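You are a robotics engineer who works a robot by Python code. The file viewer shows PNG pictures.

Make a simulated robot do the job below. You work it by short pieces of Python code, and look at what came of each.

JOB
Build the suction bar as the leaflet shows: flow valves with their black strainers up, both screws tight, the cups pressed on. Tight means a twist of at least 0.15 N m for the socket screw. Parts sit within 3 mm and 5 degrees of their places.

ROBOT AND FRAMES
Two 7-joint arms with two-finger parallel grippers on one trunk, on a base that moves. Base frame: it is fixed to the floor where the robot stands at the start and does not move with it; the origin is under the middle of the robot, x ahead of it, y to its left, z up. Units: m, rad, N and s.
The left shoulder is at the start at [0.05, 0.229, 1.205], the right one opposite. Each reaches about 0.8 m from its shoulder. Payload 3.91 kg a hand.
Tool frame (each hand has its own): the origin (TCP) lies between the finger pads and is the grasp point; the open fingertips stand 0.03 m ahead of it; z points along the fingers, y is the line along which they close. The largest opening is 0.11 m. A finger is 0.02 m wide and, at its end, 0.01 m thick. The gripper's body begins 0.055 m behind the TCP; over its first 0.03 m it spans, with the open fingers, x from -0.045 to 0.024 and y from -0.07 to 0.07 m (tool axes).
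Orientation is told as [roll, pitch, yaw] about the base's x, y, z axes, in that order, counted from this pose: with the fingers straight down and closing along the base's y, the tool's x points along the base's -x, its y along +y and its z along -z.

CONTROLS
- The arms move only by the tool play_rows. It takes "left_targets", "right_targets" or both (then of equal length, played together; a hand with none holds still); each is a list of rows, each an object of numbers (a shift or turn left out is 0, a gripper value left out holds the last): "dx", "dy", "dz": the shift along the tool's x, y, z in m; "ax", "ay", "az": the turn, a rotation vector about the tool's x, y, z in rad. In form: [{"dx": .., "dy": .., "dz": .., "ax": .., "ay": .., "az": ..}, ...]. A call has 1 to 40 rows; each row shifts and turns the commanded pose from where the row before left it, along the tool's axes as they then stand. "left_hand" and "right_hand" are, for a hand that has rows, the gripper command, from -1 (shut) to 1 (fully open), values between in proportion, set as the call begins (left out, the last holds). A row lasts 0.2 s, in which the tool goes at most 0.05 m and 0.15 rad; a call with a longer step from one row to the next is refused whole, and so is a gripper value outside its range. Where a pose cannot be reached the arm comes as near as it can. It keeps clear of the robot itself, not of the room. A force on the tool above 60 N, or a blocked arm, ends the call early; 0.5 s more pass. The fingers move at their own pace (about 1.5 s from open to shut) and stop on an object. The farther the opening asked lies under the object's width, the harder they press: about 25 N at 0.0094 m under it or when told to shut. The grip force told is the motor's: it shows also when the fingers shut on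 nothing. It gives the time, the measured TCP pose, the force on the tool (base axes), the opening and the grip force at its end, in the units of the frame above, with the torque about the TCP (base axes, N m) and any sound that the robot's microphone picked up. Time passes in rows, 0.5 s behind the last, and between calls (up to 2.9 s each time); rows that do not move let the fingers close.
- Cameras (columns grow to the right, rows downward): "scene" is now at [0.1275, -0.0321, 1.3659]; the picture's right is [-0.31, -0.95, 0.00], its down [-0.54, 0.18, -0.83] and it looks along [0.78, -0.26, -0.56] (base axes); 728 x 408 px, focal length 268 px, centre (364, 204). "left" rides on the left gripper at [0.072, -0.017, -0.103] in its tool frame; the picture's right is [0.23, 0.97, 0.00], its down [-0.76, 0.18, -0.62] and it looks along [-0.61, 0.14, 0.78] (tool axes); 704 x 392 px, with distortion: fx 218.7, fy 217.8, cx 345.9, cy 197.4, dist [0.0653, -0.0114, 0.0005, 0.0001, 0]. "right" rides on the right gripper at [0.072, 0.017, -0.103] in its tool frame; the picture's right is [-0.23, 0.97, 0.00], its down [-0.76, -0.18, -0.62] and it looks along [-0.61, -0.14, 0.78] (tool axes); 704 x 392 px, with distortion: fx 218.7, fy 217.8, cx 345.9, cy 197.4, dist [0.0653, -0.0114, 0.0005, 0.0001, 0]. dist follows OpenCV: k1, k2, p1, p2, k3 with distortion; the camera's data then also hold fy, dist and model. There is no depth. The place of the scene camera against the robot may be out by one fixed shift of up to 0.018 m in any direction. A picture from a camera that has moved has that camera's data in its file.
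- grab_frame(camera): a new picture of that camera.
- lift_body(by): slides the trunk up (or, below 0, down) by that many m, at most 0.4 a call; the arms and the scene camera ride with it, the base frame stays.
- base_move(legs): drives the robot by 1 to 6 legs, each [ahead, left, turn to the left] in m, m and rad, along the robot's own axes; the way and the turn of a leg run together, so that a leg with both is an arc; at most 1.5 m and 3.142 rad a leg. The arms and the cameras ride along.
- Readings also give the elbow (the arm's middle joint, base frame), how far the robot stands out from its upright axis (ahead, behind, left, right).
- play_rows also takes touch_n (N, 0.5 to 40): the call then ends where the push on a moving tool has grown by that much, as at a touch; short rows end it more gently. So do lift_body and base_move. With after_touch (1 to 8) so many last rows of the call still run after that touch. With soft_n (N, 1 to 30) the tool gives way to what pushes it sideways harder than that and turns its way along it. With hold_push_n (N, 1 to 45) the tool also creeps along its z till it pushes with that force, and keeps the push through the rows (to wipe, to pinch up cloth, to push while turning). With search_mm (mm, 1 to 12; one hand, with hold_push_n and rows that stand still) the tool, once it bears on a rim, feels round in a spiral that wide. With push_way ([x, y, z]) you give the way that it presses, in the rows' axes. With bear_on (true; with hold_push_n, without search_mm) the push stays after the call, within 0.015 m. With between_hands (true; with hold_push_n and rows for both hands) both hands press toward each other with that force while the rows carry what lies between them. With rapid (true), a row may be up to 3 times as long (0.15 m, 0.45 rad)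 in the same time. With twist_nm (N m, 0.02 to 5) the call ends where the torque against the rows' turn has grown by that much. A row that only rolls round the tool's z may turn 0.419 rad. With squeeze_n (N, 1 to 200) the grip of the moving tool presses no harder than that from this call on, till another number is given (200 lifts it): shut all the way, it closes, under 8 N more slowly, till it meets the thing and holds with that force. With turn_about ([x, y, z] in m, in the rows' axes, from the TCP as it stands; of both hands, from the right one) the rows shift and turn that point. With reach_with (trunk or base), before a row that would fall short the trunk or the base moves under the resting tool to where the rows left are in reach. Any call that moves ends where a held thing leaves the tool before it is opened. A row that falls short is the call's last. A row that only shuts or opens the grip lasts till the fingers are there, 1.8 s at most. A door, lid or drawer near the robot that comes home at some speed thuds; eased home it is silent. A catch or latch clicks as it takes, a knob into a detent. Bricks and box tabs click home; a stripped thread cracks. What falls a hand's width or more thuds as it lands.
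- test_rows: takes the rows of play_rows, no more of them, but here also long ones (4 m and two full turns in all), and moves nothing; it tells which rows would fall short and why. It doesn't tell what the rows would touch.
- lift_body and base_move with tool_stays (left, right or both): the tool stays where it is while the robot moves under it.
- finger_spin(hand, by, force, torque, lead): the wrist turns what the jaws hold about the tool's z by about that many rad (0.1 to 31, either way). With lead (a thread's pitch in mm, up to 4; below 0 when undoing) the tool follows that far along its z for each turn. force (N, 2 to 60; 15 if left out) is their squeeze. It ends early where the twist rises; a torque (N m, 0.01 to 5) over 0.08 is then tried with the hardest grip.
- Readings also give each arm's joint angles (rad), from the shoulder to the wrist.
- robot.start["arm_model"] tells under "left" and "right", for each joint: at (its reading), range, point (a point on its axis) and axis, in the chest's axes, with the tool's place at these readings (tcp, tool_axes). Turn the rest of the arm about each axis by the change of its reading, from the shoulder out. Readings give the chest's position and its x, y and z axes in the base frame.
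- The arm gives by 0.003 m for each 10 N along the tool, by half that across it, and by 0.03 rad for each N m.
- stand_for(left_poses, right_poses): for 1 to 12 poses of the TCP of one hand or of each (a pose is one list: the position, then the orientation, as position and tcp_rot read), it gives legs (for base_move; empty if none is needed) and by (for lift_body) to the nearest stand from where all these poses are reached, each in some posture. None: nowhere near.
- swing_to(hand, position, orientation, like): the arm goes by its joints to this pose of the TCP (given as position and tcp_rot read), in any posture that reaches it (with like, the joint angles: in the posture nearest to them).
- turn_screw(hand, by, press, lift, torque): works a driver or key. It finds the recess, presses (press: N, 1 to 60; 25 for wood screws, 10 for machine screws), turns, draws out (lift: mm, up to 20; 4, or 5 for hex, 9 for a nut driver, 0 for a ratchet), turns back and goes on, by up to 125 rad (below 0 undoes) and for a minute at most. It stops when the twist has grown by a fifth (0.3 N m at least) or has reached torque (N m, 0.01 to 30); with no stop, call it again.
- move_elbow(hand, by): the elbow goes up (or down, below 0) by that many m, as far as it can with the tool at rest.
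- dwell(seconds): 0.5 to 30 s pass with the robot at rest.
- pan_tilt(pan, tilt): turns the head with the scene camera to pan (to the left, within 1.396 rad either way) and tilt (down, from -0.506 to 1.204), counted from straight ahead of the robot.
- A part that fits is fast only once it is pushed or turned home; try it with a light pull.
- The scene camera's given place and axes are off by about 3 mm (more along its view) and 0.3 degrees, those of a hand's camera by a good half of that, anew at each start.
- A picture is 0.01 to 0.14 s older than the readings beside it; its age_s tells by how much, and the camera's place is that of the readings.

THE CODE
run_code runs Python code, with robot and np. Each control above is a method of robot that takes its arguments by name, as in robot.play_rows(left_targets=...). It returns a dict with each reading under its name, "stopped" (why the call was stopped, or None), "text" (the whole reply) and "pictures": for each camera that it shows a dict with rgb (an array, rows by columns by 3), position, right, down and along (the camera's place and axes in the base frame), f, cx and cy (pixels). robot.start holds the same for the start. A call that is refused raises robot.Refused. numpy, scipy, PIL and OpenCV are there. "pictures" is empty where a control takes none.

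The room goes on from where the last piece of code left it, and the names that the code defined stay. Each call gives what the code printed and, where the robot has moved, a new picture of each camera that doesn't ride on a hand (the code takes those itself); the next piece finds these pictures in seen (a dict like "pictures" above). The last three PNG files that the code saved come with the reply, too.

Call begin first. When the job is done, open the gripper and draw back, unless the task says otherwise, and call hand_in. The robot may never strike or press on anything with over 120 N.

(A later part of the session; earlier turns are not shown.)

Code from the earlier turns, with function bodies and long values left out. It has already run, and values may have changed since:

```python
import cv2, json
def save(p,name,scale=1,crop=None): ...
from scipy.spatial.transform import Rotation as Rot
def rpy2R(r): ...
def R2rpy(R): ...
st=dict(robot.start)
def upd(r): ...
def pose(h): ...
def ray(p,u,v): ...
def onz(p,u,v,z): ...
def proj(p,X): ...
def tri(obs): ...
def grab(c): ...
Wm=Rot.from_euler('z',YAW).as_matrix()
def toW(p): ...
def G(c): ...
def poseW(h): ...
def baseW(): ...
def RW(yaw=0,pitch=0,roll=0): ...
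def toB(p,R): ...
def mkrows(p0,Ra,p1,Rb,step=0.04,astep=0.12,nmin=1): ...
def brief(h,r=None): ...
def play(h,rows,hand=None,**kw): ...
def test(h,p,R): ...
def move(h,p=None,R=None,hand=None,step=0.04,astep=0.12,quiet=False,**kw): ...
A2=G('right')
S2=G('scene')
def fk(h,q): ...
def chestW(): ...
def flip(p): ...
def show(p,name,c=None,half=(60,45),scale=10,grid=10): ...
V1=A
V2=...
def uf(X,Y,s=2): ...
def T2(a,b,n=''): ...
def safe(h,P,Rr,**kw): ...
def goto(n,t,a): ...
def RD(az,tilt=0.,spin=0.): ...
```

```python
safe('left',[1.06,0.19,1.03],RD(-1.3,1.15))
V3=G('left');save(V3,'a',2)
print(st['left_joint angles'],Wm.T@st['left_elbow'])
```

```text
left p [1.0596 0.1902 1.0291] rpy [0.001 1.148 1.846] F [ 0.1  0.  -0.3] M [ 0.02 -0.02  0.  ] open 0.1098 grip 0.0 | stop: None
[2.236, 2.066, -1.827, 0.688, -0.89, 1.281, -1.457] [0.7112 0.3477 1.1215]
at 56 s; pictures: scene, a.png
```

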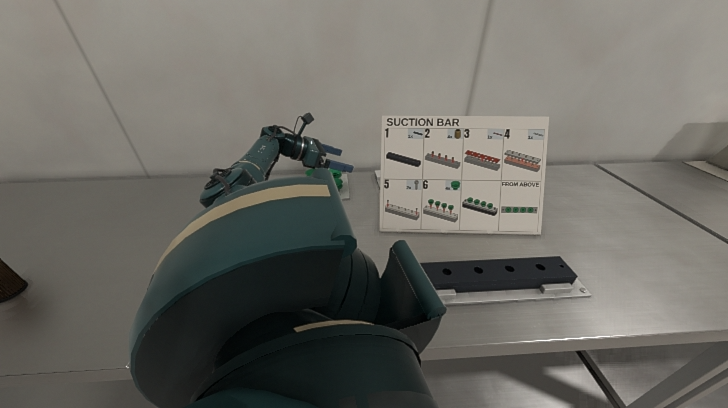

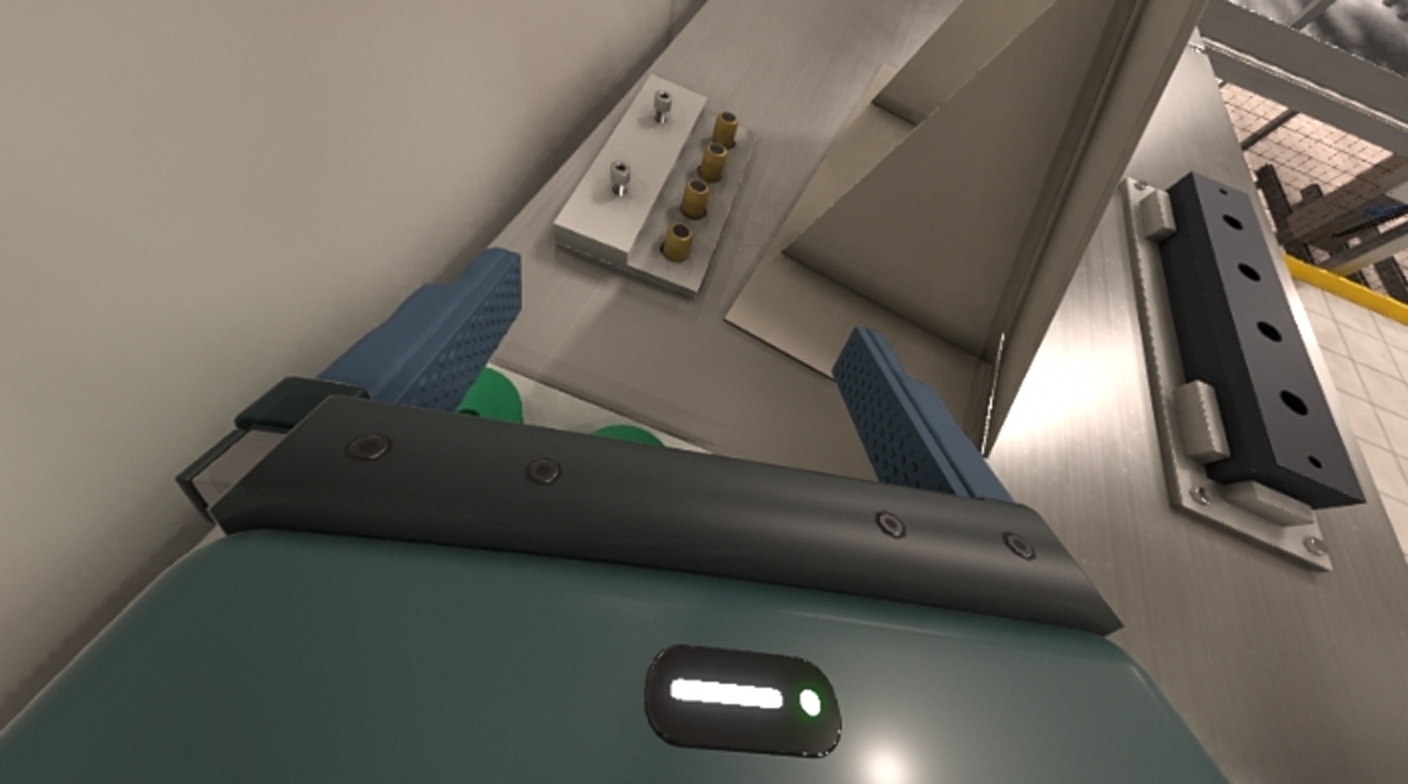

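```python
def u2(X,Y,s=2): return (X+.5)/s-.5,(Y+.5)/s-.5
for n,a,z in(('rib1',(783,252),.899),('rib2',(873,103),.899),('footL',(724,320),.899),('footR',(886,65),.899),('rib1front',(990,362),.899),('frontL',(986,455),.899),('back edge',(690,20),.895),('back edge',(540,190),.895),('trayNL',(696,293),.906),('trayFL',(556,226),.916),('trayFR',(652,74),.916)):
    print(n,onz(V3,*u2(*a),z))
show(V3,'a',(332,85),half=(50,60),scale=9)
print(tri([(V3,*u2(724,320)),(V1,*uf(758,720)),(V2,*uf(941,763))]))
```

```text
rib1 [ 1.0357 -0.0272  0.899 ]
rib2 [ 1.0061 -0.2851  0.899 ]
footL [1.0564 0.0593 0.899 ]
footR [ 1.0061 -0.37    0.899 ]
rib1front [ 0.8593 -0.0073  0.899 ]
frontL [0.8596 0.0747 0.899 ]
back edge [ 1.2171 -0.2897  0.895 ]
back edge [1.219  0.0165 0.895 ]
trayNL [1.0817 0.0536 0.906 ]
trayFL [1.1815 0.0601 0.916 ]
trayFR [ 1.1983 -0.1376  0.916 ]
a origin 282 25 scale 9
(array([1.0563, 0.0574, 0.8969]), [0.0002, 0.0002, 0.0003])
at 56 s; pictures: a.png
```

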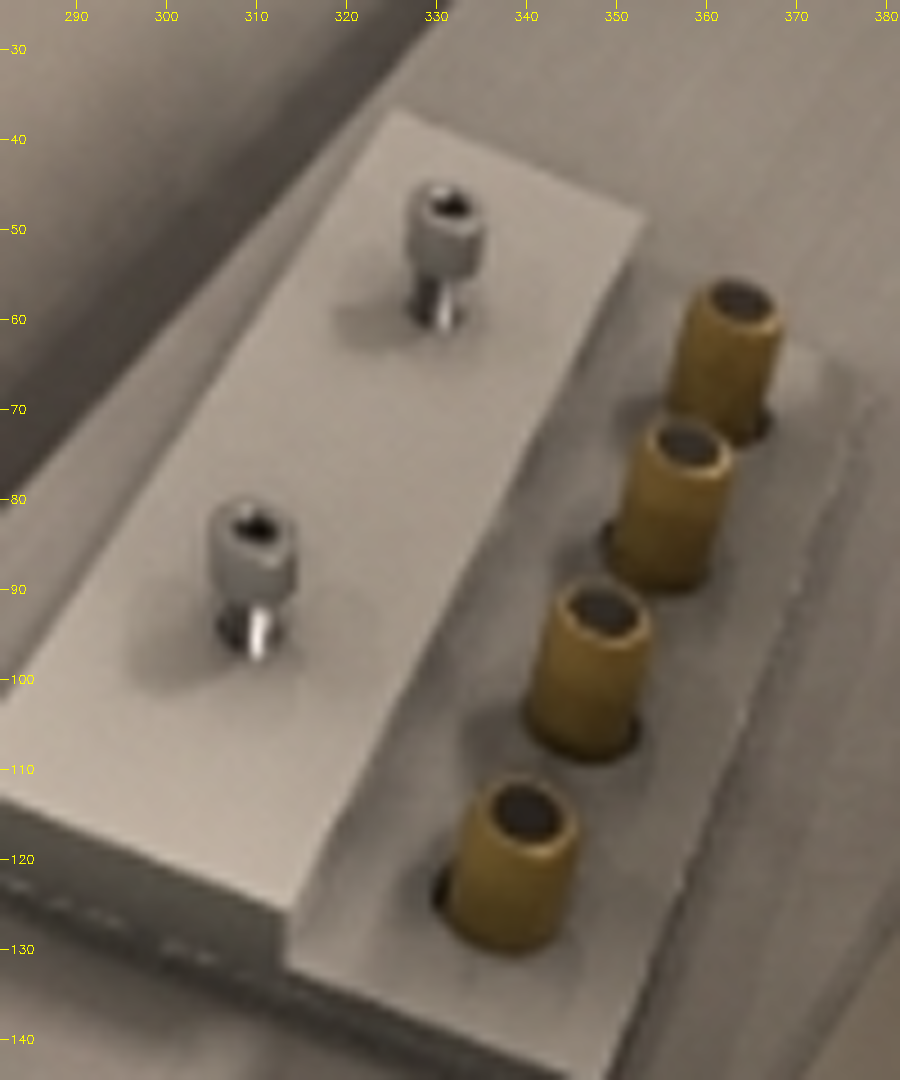

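```python
print('table right edge',onz(S2,587,176,.895),onz(S2,727,290,.895))
Rr=RD(-1.57,1.0); d=Rr[:,2]
safe('left',[0.92,0.2,1.05],Rr,hand=-1)
tip=np.array([0.895,0.072+0.03,0.96])
safe('left',tip-0.03*d,Rr)
play('left',[{}]*3)
V4=G('left');save(V4,'a',2)
print(st['left_joint angles'],Wm.T@st['left_elbow'])
```

```text
table right edge [ 1.2309 -0.8148  0.895 ] [ 0.7281 -0.7675  0.895 ]
left p [0.9213 0.2008 1.0495] rpy [-0.005  0.997  1.565] F [-0.3  0.2  0.3] M [-0.03  0.01  0.02] open 0.0224 grip 0.0 | stop: None
left p [0.8932 0.127  0.9751] rpy [0.001 0.998 1.57 ] F [ 0.2 -0.3 -0.3] M [-0.   -0.02 -0.01] open 0.0 grip 20.1 | stop: None
[2.091, 2.44, -1.92, 1.546, -1.033, 1.119, -1.258] [0.6284 0.4285 1.088 ]
at 59 s; pictures: scene, a.png
```

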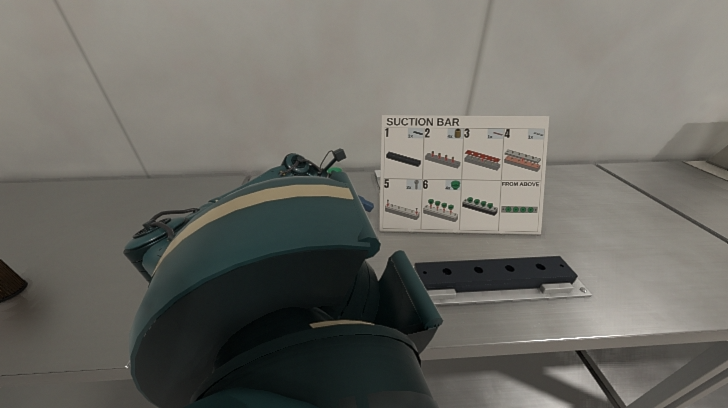

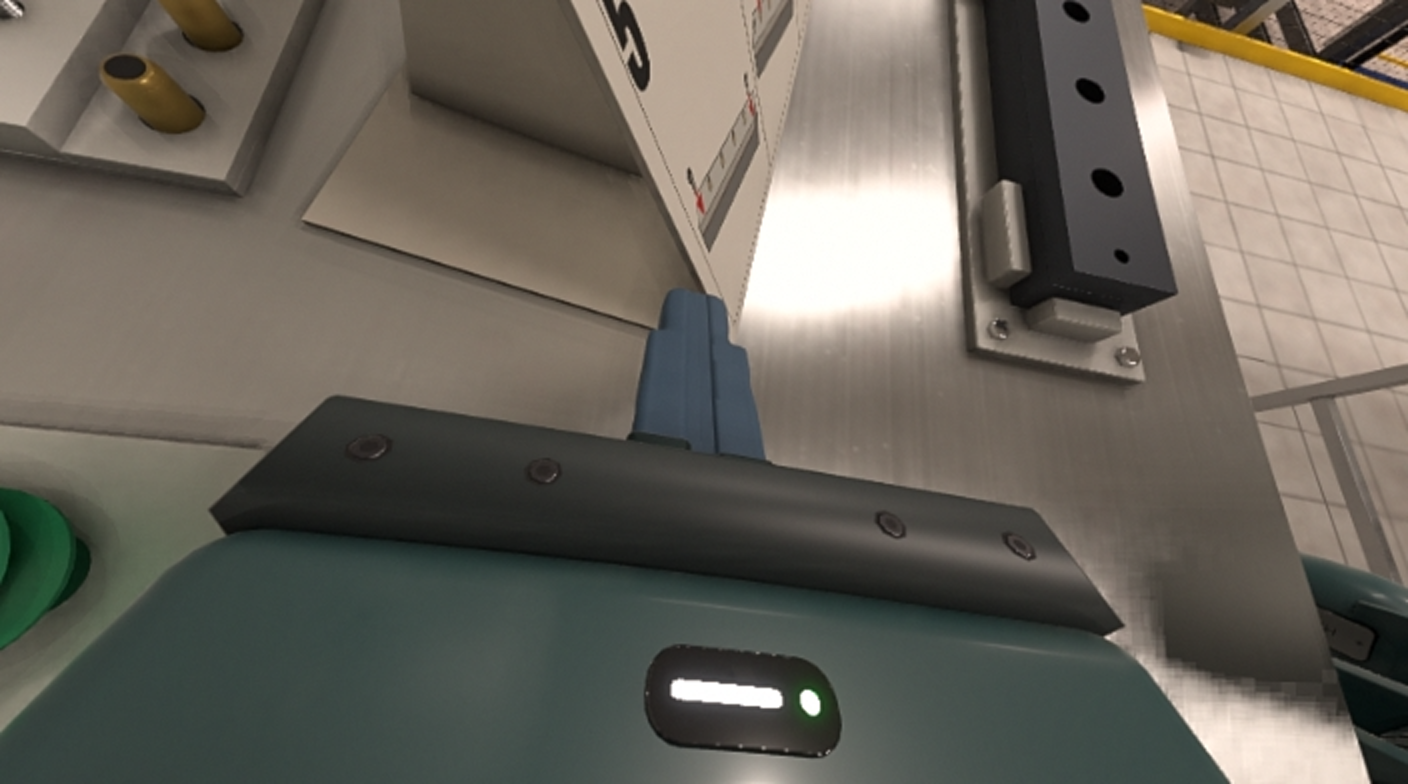

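```python
print(tri([(V3,*u2(986,455)),(V4,*u2(735,330))]))
print(proj(V4,[[0.895,0.072,0.96],[0.8596,0.0747,0.899],[1.0136,0.0623,1.1636]])*2)
p0,_=poseW('left')
move('left',p0+[0,-0.04,0],step=0.002,touch_n=6)
V5=G('left');save(V5,'a',2)
```

```text
(array([0.8638, 0.0734, 0.9042]), [0.0045, 0.0045])
[[697.62   253.9945]
 [740.3176 346.8877]
 [445.8667 -83.5969]]
left p [0.8942 0.0864 0.9764] rpy [0.001 0.998 1.57 ] F [-0.   0.9  0.7] M [0.01 0.   0.  ] open 0.0 grip 19.4 | stop: None
at 64 s; pictures: scene, a.png
```

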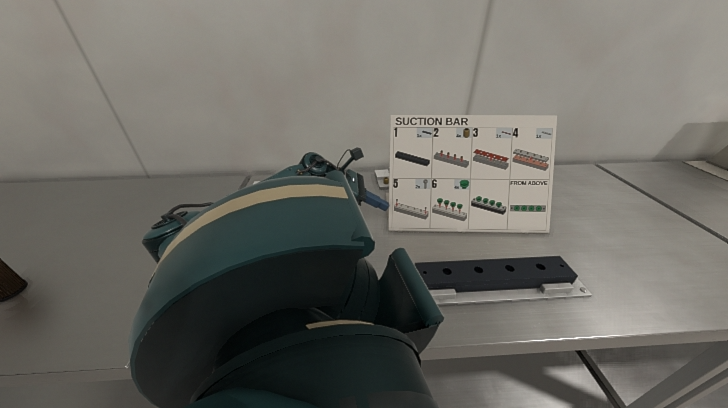

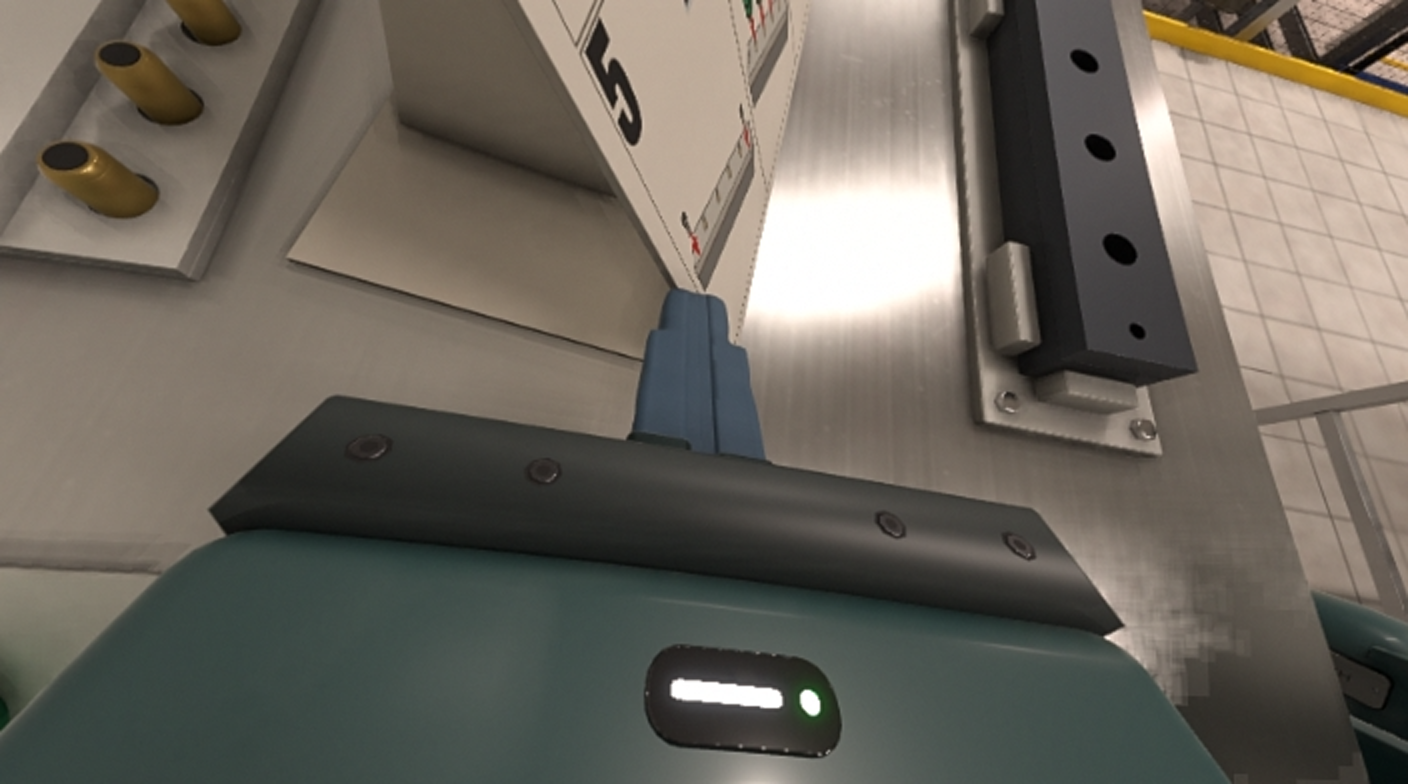

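```python
LEAF0=dict(footBL=onz(V4,*u2(303,221),.897),front1=onz(V4,*u2(742,312),.897),front2=onz(V4,*u2(808,10),.897));print(LEAF0)
print(onz(V5,*u2(287,260),.897),onz(V5,*u2(640,359),.897),onz(V5,*u2(742,338),.897),onz(V5,*u2(808,10),.897))
p0,_=poseW('left')
move('left',p0+[0,0.05,0.02],step=0.02)
V6=G('left');save(V6,'a',2)
```

```text
{'footBL': array([1.0621, 0.0562, 0.897 ]), 'front1': array([0.8603, 0.0532, 0.897 ]), 'front2': array([ 0.8356, -0.1889,  0.897 ])}
[1.0615 0.0361 0.897 ] [0.9089 0.0503 0.897 ] [0.8594 0.0281 0.897 ] [ 0.836  -0.2288  0.897 ]
left p [0.8936 0.1371 0.9958] rpy [-0.001  0.998  1.569] F [-0.7  0.9 -0.6] M [ 0.02  0.01 -0.02] open 0.0 grip 19.3 | stop: None
at 65 s; pictures: scene, a.png
```

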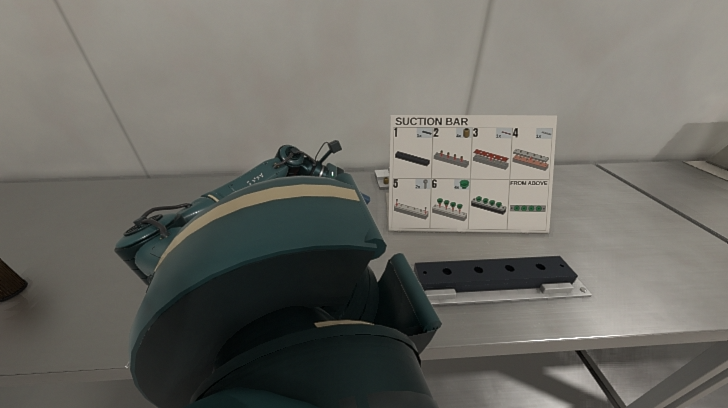

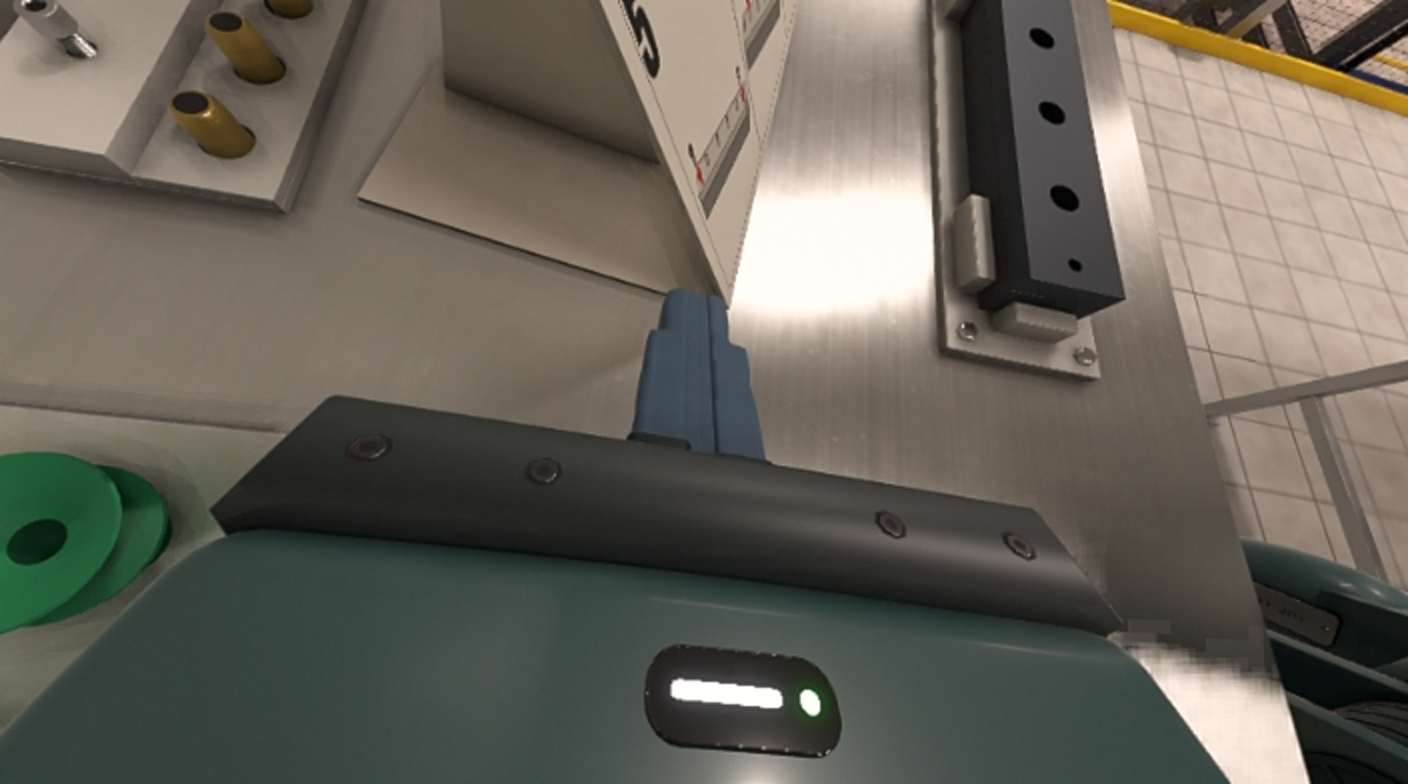

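```python
print(proj(V6,[[0.863,0.054,0.899],[0.9155,0.05,0.99],[0.95,0.047,1.05]])*2)
a_=-0.09; e1=np.array([np.sin(a_),-np.cos(a_),0]); hb=np.array([np.cos(a_),np.sin(a_),0]); e2=hb*np.sin(.526)+np.array([0,0,1])*np.cos(.526)
al=0.55; z_=e1*np.cos(al)-e2*np.sin(al); x_=e2*np.cos(al)+e1*np.sin(al)
RLEAF=np.stack([x_,np.cross(z_,x_),z_],1); print(RLEAF)
PE=np.array([0.9165,0.05,0.99])
safe('left',PE-0.05*z_,RLEAF,hand=0.0)
play('left',[{}]*2)
V7=G('left');save(V7,'a',2)
print(st['left_joint angles'],Wm.T@st['left_elbow'])
```

```text
[[ 726.7325  311.1267]
 [ 655.8157  150.2941]
 [ 531.394  -138.2329]]
[[ 0.3793 -0.8613 -0.338 ]
 [-0.559   0.0777 -0.8255]
 [ 0.7373  0.5021 -0.452 ]]
left p [0.9339 0.0907 1.012 ] rpy [0.843 0.831 2.164] F [ 0.1 -0.3 -0.2] M [-0.02 -0.01 -0.04] open 0.0549 grip 0.1 | stop: None
[2.176, 2.033, -2.058, 0.993, -0.717, 1.522, -1.045] [0.7172 0.348  1.1284]
at 67 s; pictures: scene, a.png
```

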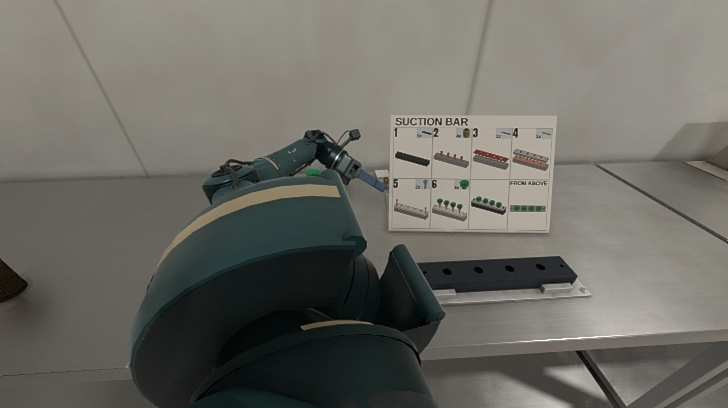

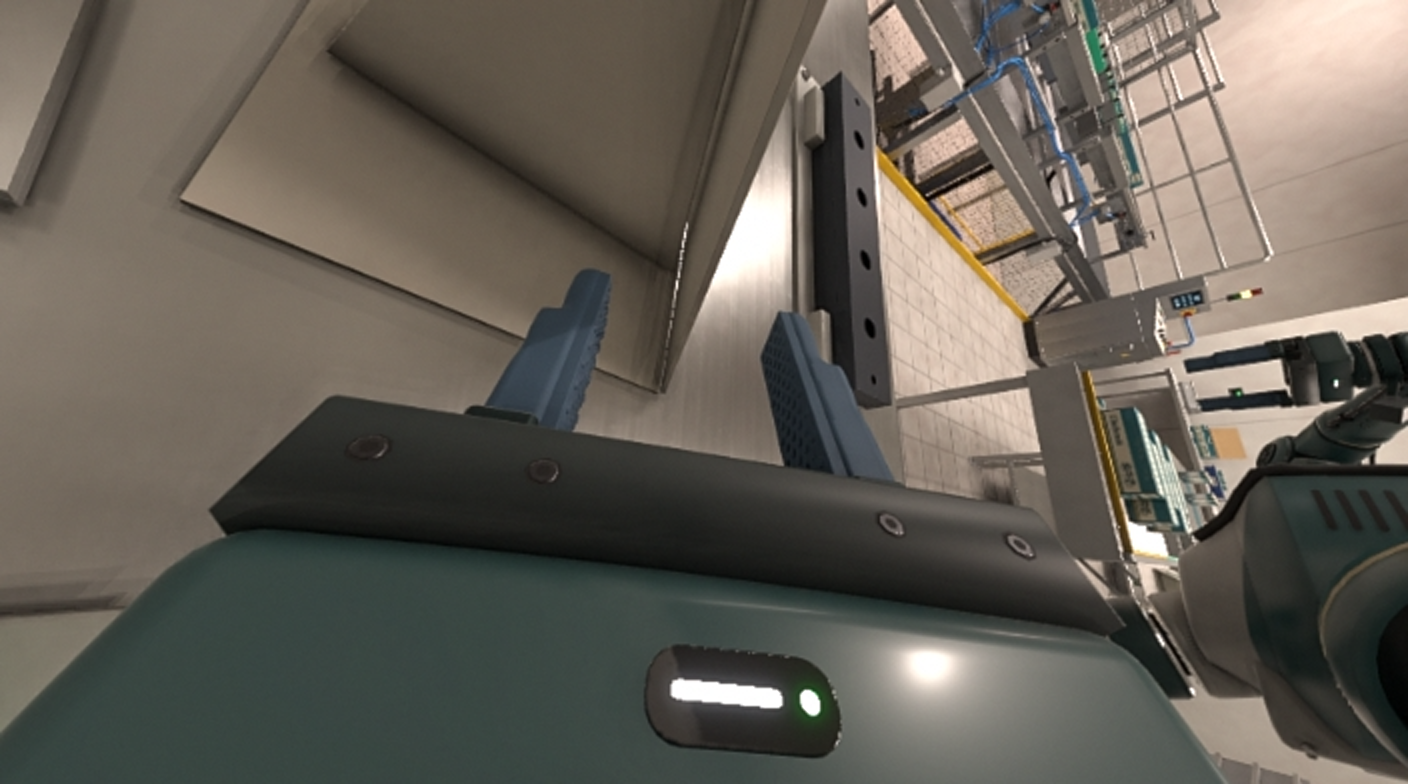

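```python
def plane(p,a,b):
    o,d1=ray(p,*a);_,d2=ray(p,*b);n=np.cross(d1,d2);n/=np.linalg.norm(n);return n,n@o
n1,c1=plane(V6,u2(722,300),u2(595,0));n2,c2=plane(V7,u2(662,392),u2(748,0))
for z in(0.9,0.99,1.1): print(np.linalg.solve(np.array([n1,n2,[0,0,1]]),[c1,c2,z]))
PE=np.linalg.solve(np.array([n1,n2,[0,0,1]]),[c1,c2,0.99])
safe('left',PE+0.003*z_,RLEAF,step=0.01,touch_n=4)
play('left',[{}]*8,hand=-1,squeeze_n=15);brief('left')
save(G('left'),'a',2)
print(test('left',poseW('left')[0]+[0,-0.28,0],RLEAF))
```

```text
[0.8627 0.0558 0.9   ]
[0.9196 0.0406 0.99  ]
[0.9892 0.0221 1.1   ]
left p [0.9169 0.0394 0.9882] rpy [0.844 0.83  2.173] F [0.7 0.5 0.1] M [-0.01  0.03 -0.02] open 0.0549 grip 0.1 | stop: None
left p [0.9174 0.0375 0.9899] rpy [0.842 0.833 2.172] F [ 1.1 -2.3  1.7] M [-0.25 -0.01 -0.02] open 0.0029 grip 15.5 | stop: None
every row is in reach
at 73 s; pictures: scene, a.png
```

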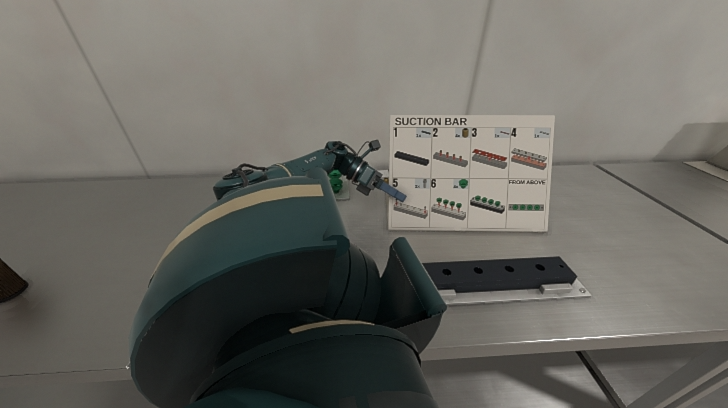

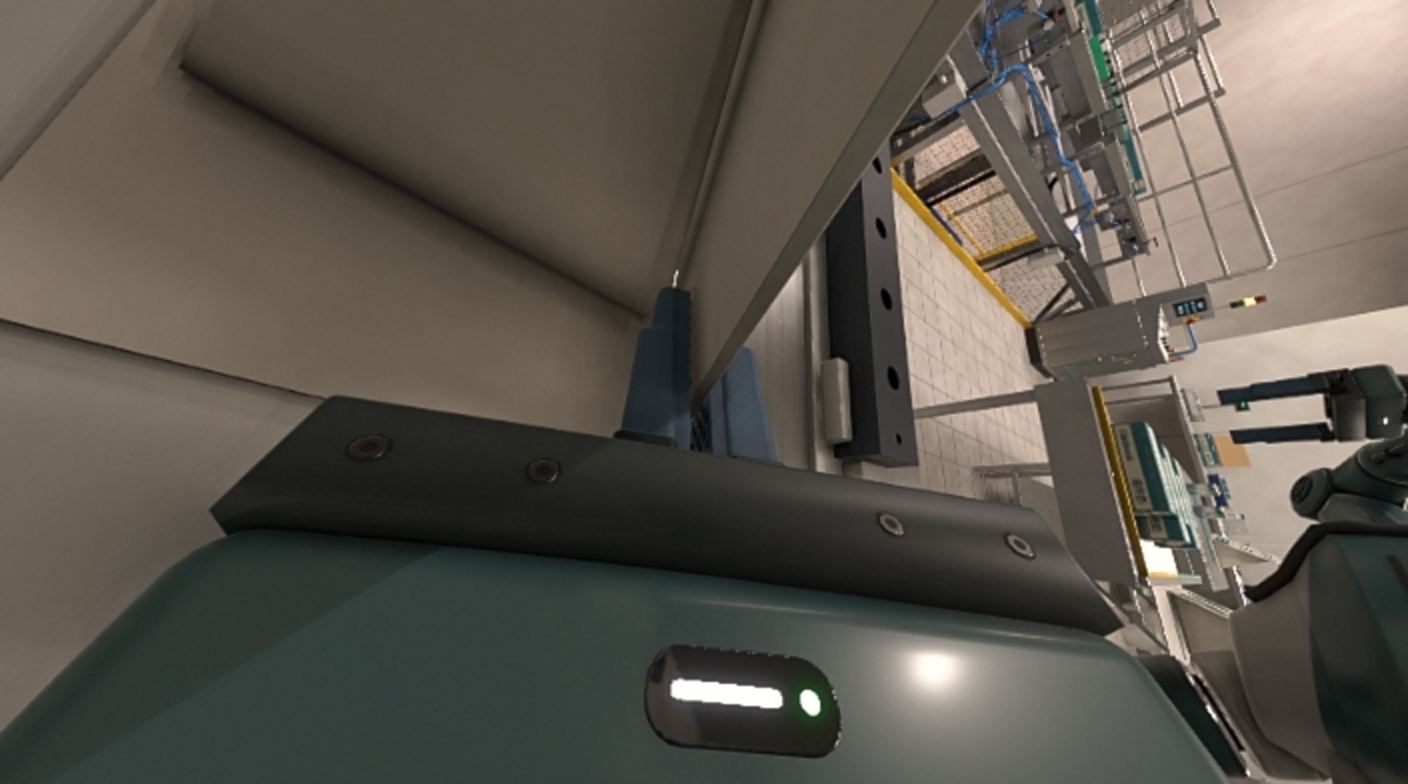

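```python
LEAF_GRIP0=poseW('left')
p0=LEAF_GRIP0[0]
move('left',p0+[0,-0.14,0.001],RLEAF,step=0.008,touch_n=10)
move('left',p0+[0,-0.28,0.001],RLEAF,step=0.008,touch_n=10)
LEAF_GRIP1=poseW('left')
print(st['left_joint angles'],Wm.T@st['left_elbow'])
save(G('left'),'a',2)
```

```text
left p [ 0.9181 -0.1025  0.9898] rpy [0.839 0.83  2.17 ] F [ 0.7  0.1 -0.8] M [-0.27 -0.05  0.07] open 0.0029 grip 14.7 | stop: None
left p [ 0.9161 -0.2422  0.9906] rpy [0.832 0.826 2.169] F [ 1.2  0.3 -0.4] M [ 0.11 -0.02 -0.04] open 0.0029 grip 14.1 | stop: None
[1.375, 0.998, -2.108, 0.346, 0.244, 1.21, -1.159] [0.7423 0.076  1.1632]
at 86 s; pictures: scene, a.png
```

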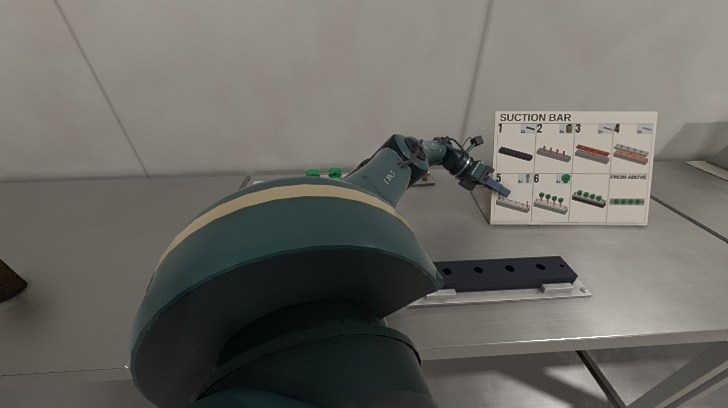

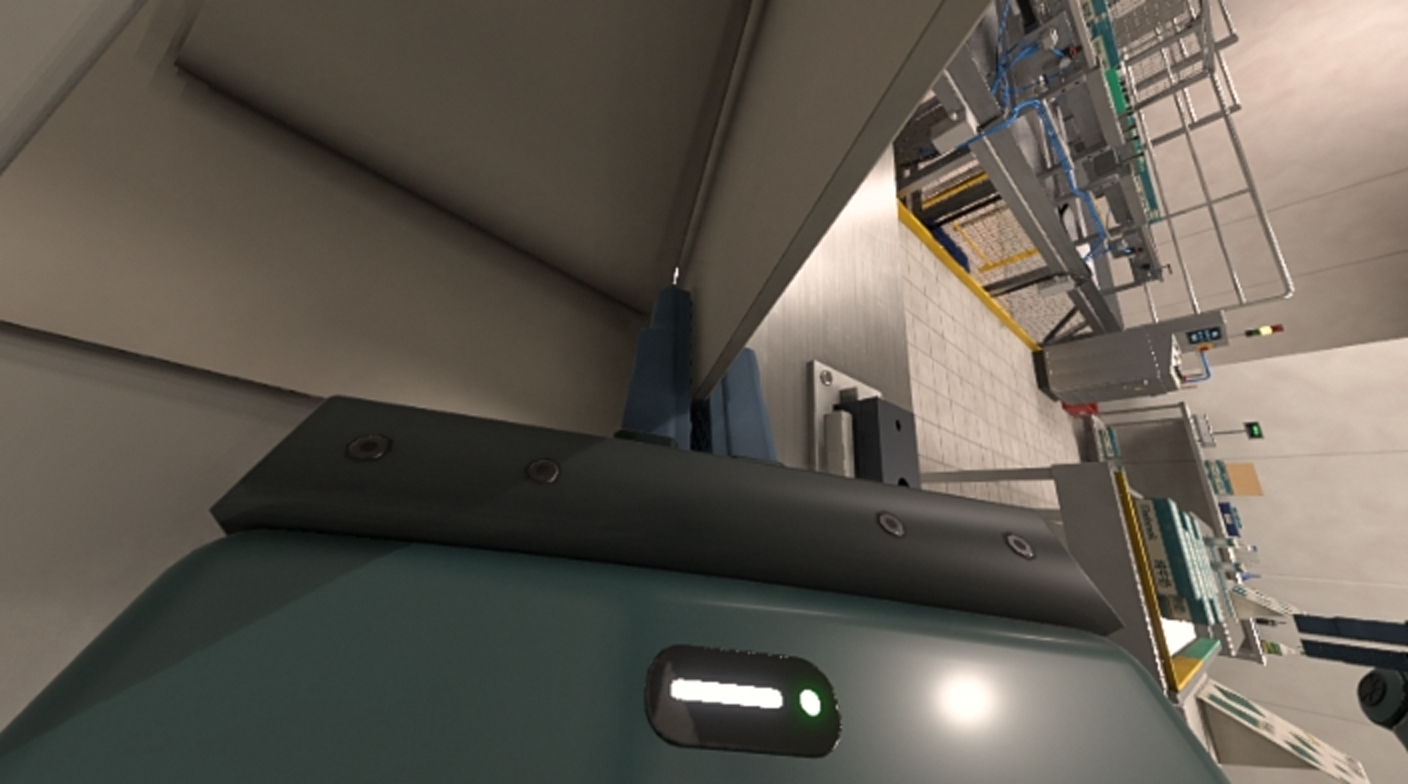

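```python
play('left',[{}]*5,hand=-0.2);brief('left')
p0,_=poseW('left')
safe('left',p0+[0,0.08,0.01],RLEAF,step=0.015)
safe('left',[0.92,0.0,1.05],RD(-0.8,0.7))
V8=G('left');save(V8,'a',2)
```

```text
left p [ 0.9162 -0.2419  0.9905] rpy [0.833 0.827 2.166] F [-0.   0.3  0.2] M [0.   0.02 0.01] open 0.0442 grip 0.0 | stop: None
left p [ 0.9169 -0.1609  1.0002] rpy [0.843 0.82  2.168] F [-0.4 -0.  -0.1] M [ 0.01 -0.03 -0.01] open 0.0442 grip 0.0 | stop: None
left p [ 0.9201 -0.0013  1.0513] rpy [-0.004  0.702  2.334] F [-0.7 -0.5 -0.1] M [ 0.03 -0.01 -0.03] open 0.0442 grip 0.0 | stop: None
at 92 s; pictures: scene, a.png
```

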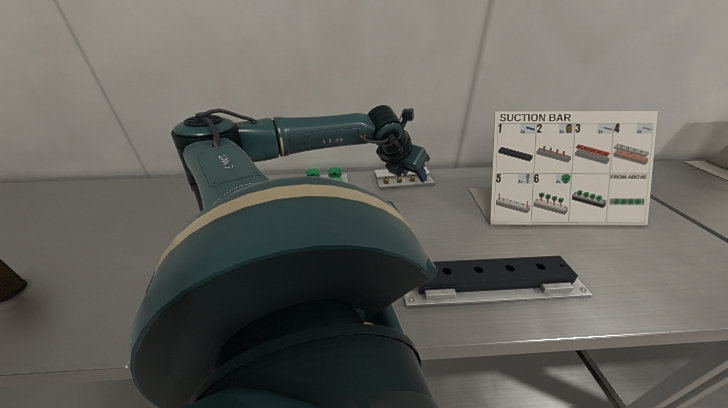

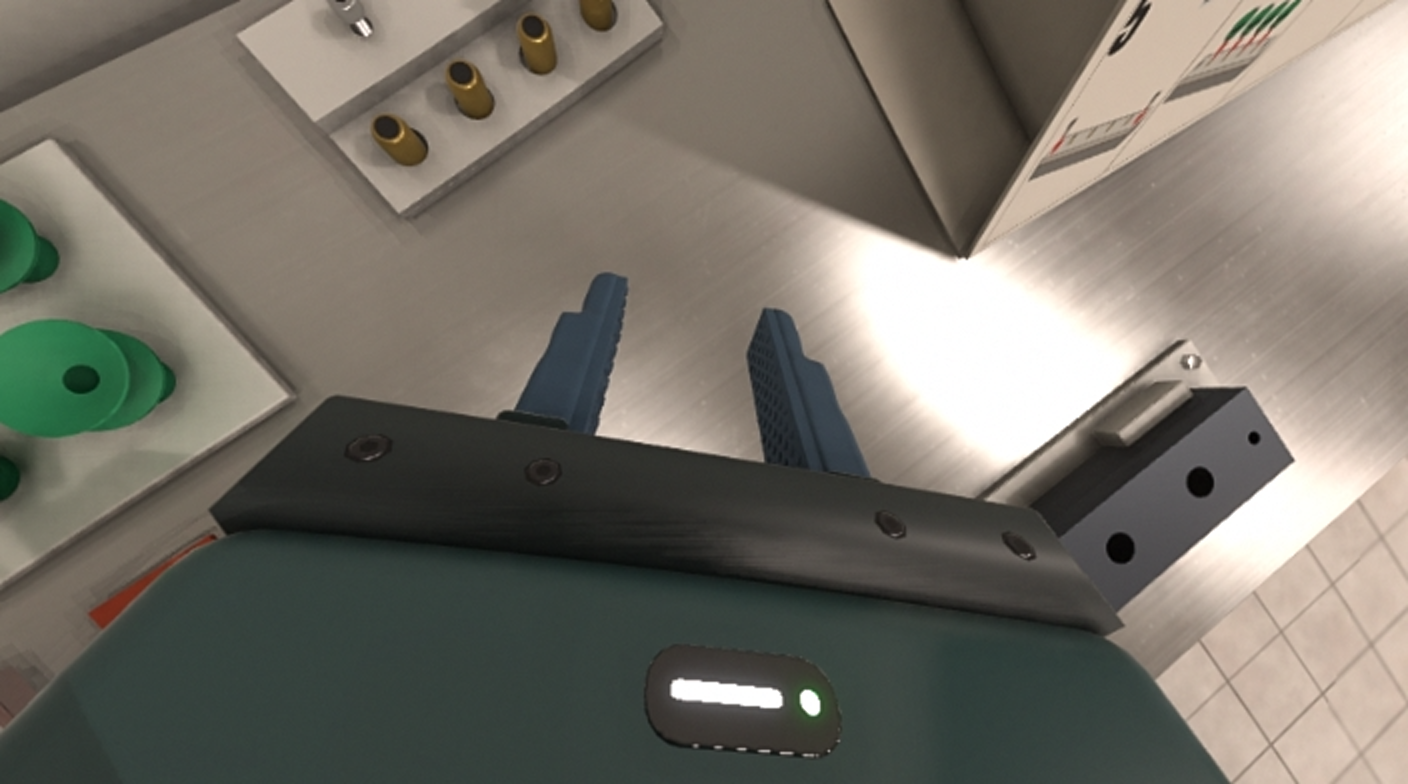

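```python
for a in((548,365),(395,465),(265,338)): print(onz(A2,*u2(*a),0))
for a in((388,155),(125,325),(45,205)): print('top',onz(A2,*u2(*a),0.8))
brief('right');print(Wm.T@st['right_elbow'],st['stands out'])
```

```text
[-0.9457  0.1295  0.    ]
[-1.1602 -0.4976  0.    ]
[-2.5881 -0.4337  0.    ]
top [-1.0939  0.1936  0.8   ]
top [-1.0662 -0.5002  0.8   ]
top [-2.3942 -0.4524  0.8   ]
right p [-0.0184 -0.1256  1.1185] rpy [-0.004  0.006 -1.87 ] F [0.1 0.1 0.1] M [-0.04  0.02  0.01] open 0.11 grip 0.0 | stop: None
[-0.2688 -0.0343  1.1755] [0.376, 0.295, 0.685, 0.597]
at 92 s; pictures: none, as the robot has not moved
```

```python
def GH(h):
    p=G(h);p['tool']=poseW(h);p['cam']=h;return p
safe('left',[0.85,0.12,1.08],RD(-0.3,0.2),hand=1)
goto(0.05,-0.05,-1.35)
CAL=[]
def snap(P,Rr,h='left'):
    safe(h,P,Rr,quiet=True);play(h,[{}]);p=GH(h);CAL.append(p);return p
def sheet(ps,name,cols=2,s=1):
    ims=[np.asarray(p['rgb'] if isinstance(p,dict) else p).astype(np.uint8) for p in ps]
    while len(ims)%cols: ims.append(np.zeros_like(ims[0]))
    save(np.vstack([np.hstack(ims[i:i+cols]) for i in range(0,len(ims),cols)]),name,s)
snap([0.68,-0.06,1.02],RD(0,0.3))
snap([0.68,-0.12,1.05],RD(0,0.0))
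snap([0.66,-0.12,1.0],RD(-0.6,0.4))
snap([0.68,-0.12,1.05],RD(-1.5,0.2))
snap([0.66,-0.12,1.03],RD(-2.6,0.0))
snap([0.62,-0.1,1.03],RD(-3.1,-0.3))
sheet(CAL,'a')
```

```text
left p [0.8493 0.1203 1.0808] rpy [0.003 0.199 2.843] F [-1.4  0.1  0.2] M [ 0.01  0.01 -0.03] open 0.1096 grip 0.1 | stop: None
base [ 0.0471 -0.0444 -1.352 ] None 96.9
at 109 s; pictures: scene, a.png
```

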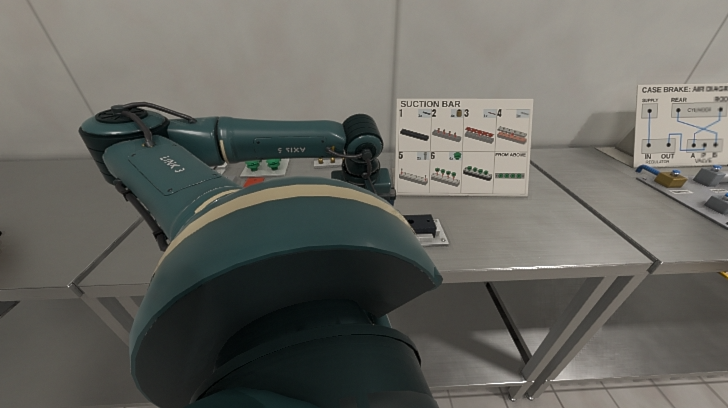

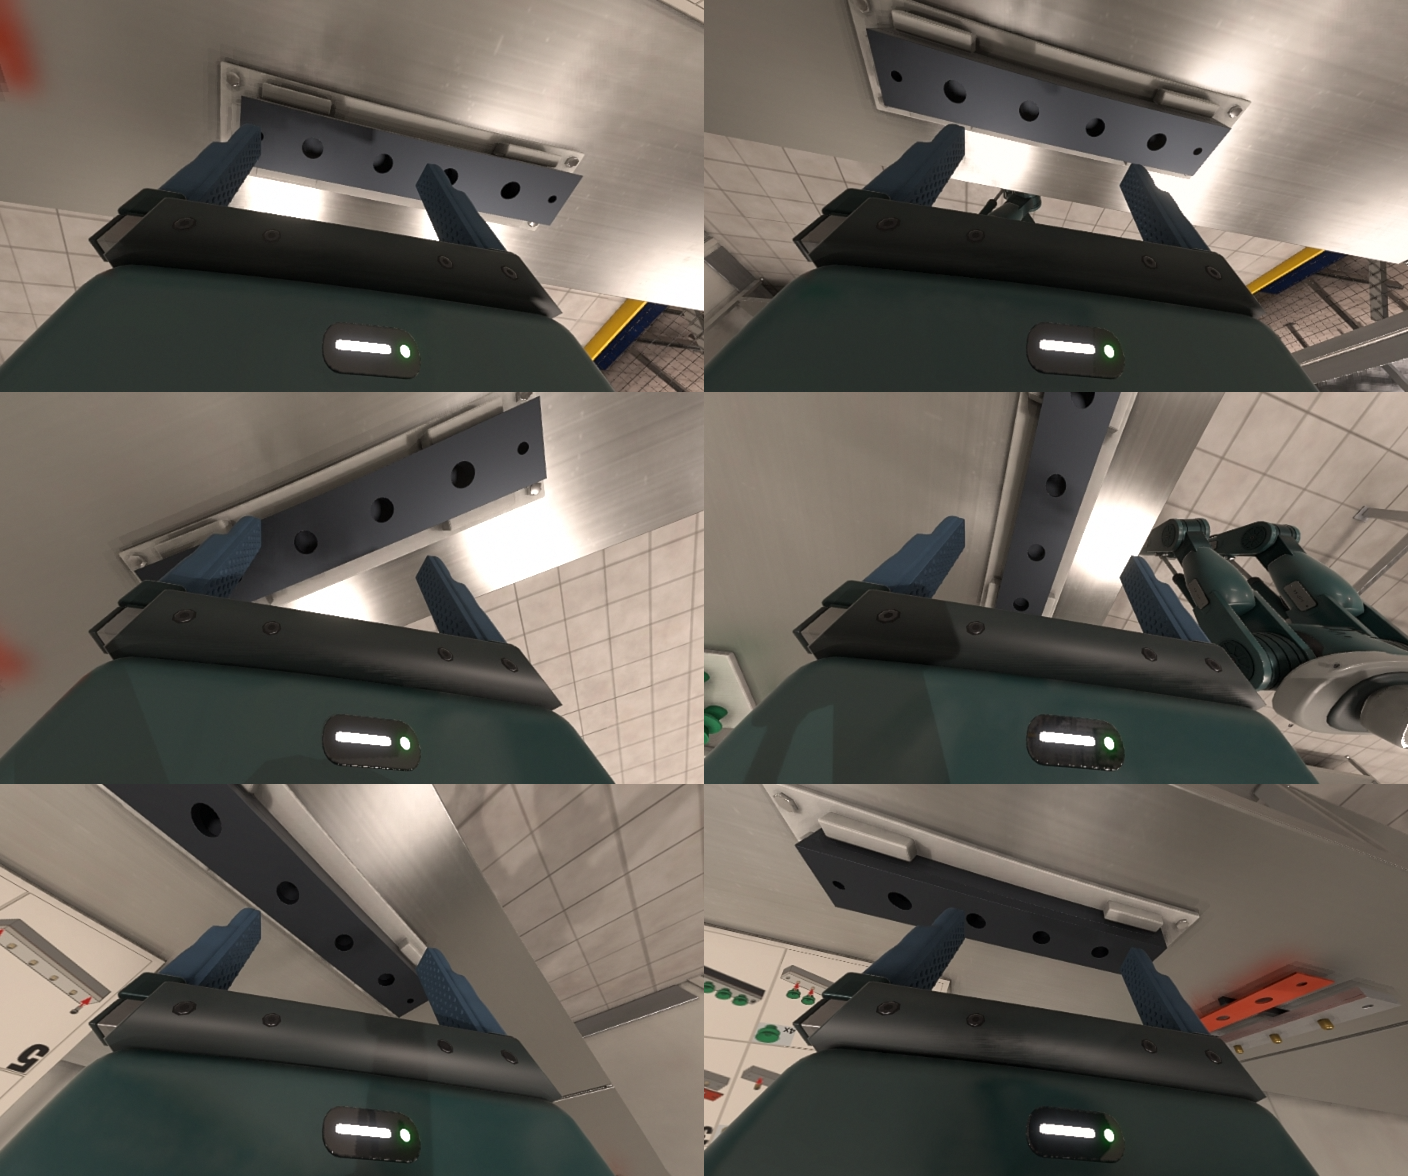

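```python
from scipy.optimize import least_squares
from scipy.ndimage import map_coordinates, gaussian_filter1d
def samp(p,X,ch=None):
    uv=proj(p,X.reshape(-1,3));im=np.asarray(p['rgb']).astype(float)
    g=im.mean(2) if ch is None else (ch(im) if callable(ch) else im[...,ch])
    return map_coordinates(g,[uv[:,1],uv[:,0]],order=3,mode='constant').reshape(X.shape[:-1])
def ortho(p,c,half=(0.03,0.03),res=0.0002,z=None):
    "top view of the level plane through c; up = +n, left = +t"
    a=np.arange(half[0],-half[0],-res);b=np.arange(half[1],-half[1],-res)
    N,T=np.meshgrid(a+c[0],b+c[1],indexing='ij');X=np.stack([N,T,np.full_like(N,c[2] if z is None else z)],-1)
    uv=proj(p,X.reshape(-1,3)).reshape(N.shape+(2,)).astype(np.float32)
    return cv2.remap(np.asarray(p['rgb']).astype(np.uint8),uv[...,0],uv[...,1],cv2.INTER_CUBIC)
def fitc(p,c,r,sign=1,w=0.003,ch=None,it=3,fixr=False,arc=None):
    c=np.array(c,float).copy();th=np.linspace(0,2*np.pi,72,endpoint=False)
    if arc is not None: th=np.linspace(arc[0],arc[1],48)
    for k in range(it):
        rr=np.linspace(max(r-w,0.0002),r+w,61)
        X=c+np.stack([np.outer(np.cos(th),rr),np.outer(np.sin(th),rr),np.zeros((len(th),61))],-1)
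        g=np.gradient(gaussian_filter1d(samp(p,X,ch),2,axis=1),axis=1)*sign
        i=g.argmax(1);s=g.max(1);e=c[:2]+rr[i][:,None]*np.stack([np.cos(th),np.sin(th)],1)
        wt=np.clip(s/np.median(s),0,1)
        f=lambda x:(np.linalg.norm(e-x[:2],axis=1)-(r if fixr else x[2]))*wt
        o=least_squares(f,np.r_[c[:2],r],loss='cauchy',f_scale=0.0002);c[:2]=o.x[:2]
        if not fixr: r=o.x[2]
        w=max(w*0.6,0.0012)
    return c,r,float(np.median(np.abs(o.fun))),float(np.median(s))
man={0:{1:(312,147),2:(382,163),4:(510,190),5:(552,199)},
1:{0:(192,76),1:(251,91),2:(324,110),3:(391,127),4:(452,142),5:(493,151)},
2:{2:(305,150),3:(381,118),4:(462,82),5:(523,56)},
3:{3:(351,93),2:(332,160),1:(316,212)},
4:{4:(205,36),3:(287,108),2:(343,158),1:(385,196),0:(410,217)},
5:{5:(134,101),4:(195,117),2:(337,153),1:(395,168)}}
H=[]
for j in range(6):
    X,e=tri([(CAL[i],*man[i][j]) for i in man if j in man[i]]);H.append(X);print(j,X,e)
H=np.array(H);zb=H[:,2].mean()
OBS=[]
for i in man:
    for j in man[i]:
        c,r,res,s=fitc(CAL[i],onz(CAL[i],*man[i][j],zb),0.0035 if j in(0,5) else 0.0085,w=0.0025)
        print(i,j,c,round(r,5),round(res,5),round(s,2));OBS.append((i,j,proj(CAL[i],c)[0]))
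```

```text
0 [0.6846 0.0137 0.9397] [0.001, 0.001]
1 [ 0.6854 -0.0335  0.9391] [0.0004, 0.0017, 0.0014, 0.0007, 0.0005]
2 [ 0.6843 -0.1     0.9381] [0.0003, 0.0022, 0.0017, 0.0019, 0.0016, 0.0008]
3 [ 0.6833 -0.1676  0.9357] [0.0018, 0.0017, 0.0015, 0.0014]
4 [ 0.6826 -0.2339  0.9398] [0.0008, 0.0018, 0.0017, 0.0016, 0.0011]
5 [ 0.682  -0.2794  0.9406] [0.0009, 0.0012, 0.0008, 0.0012]
0 1 [ 0.6849 -0.0335  0.9388] 0.00948 4e-05 1.59
0 2 [ 0.6843 -0.1008  0.9388] 0.00943 5e-05 1.91
0 4 [ 0.6829 -0.2354  0.9388] 0.00937 6e-05 2.47
0 5 [ 0.6823 -0.2824  0.9388] 0.00404 4e-05 2.01
1 0 [0.6839 0.0151 0.9388] 0.00414 4e-05 1.85
1 1 [ 0.6835 -0.0317  0.9388] 0.00946 4e-05 2.08
1 2 [ 0.6829 -0.0987  0.9388] 0.00949 5e-05 2.17
1 3 [ 0.6822 -0.1658  0.9388] 0.00942 4e-05 2.0
1 4 [ 0.6815 -0.2329  0.9388] 0.00946 7e-05 2.35
1 5 [ 0.6811 -0.2797  0.9388] 0.00415 4e-05 2.41
2 2 [ 0.6842 -0.0985  0.9388] 0.00942 8e-05 1.14
2 3 [ 0.6835 -0.1656  0.9388] 0.00943 4e-05 1.96
2 4 [ 0.6829 -0.2328  0.9388] 0.00946 4e-05 2.47
2 5 [ 0.6824 -0.2797  0.9388] 0.00419 6e-05 2.81
3 3 [ 0.6837 -0.1686  0.9388] 0.00944 8e-05 1.5
3 2 [ 0.6844 -0.1017  0.9388] 0.00935 7e-05 1.23
3 1 [ 0.6852 -0.0349  0.9388] 0.0093 7e-05 0.9
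4 4 [ 0.6825 -0.2352  0.9388] 0.00935 8e-05 1.73
4 3 [ 0.6831 -0.1682  0.9388] 0.00935 7e-05 1.22
4 2 [ 0.6837 -0.1012  0.9388] 0.00929 5e-05 0.97
4 1 [ 0.6843 -0.0343  0.9388] 0.00921 0.00011 0.74
4 0 [0.6849 0.0126 0.9388] 0.00393 8e-05 0.68
5 5 [ 0.6837 -0.2822  0.9388] 0.004 0.00012 1.16
5 4 [ 0.6841 -0.2352  0.9388] 0.00936 8e-05 1.12
5 2 [ 0.6853 -0.1002  0.9388] 0.00932 8e-05 0.85
5 1 [ 0.686  -0.0326  0.9388] 0.00931 8e-05 0.78
at 109 s; pictures: none, as the robot has not moved
```

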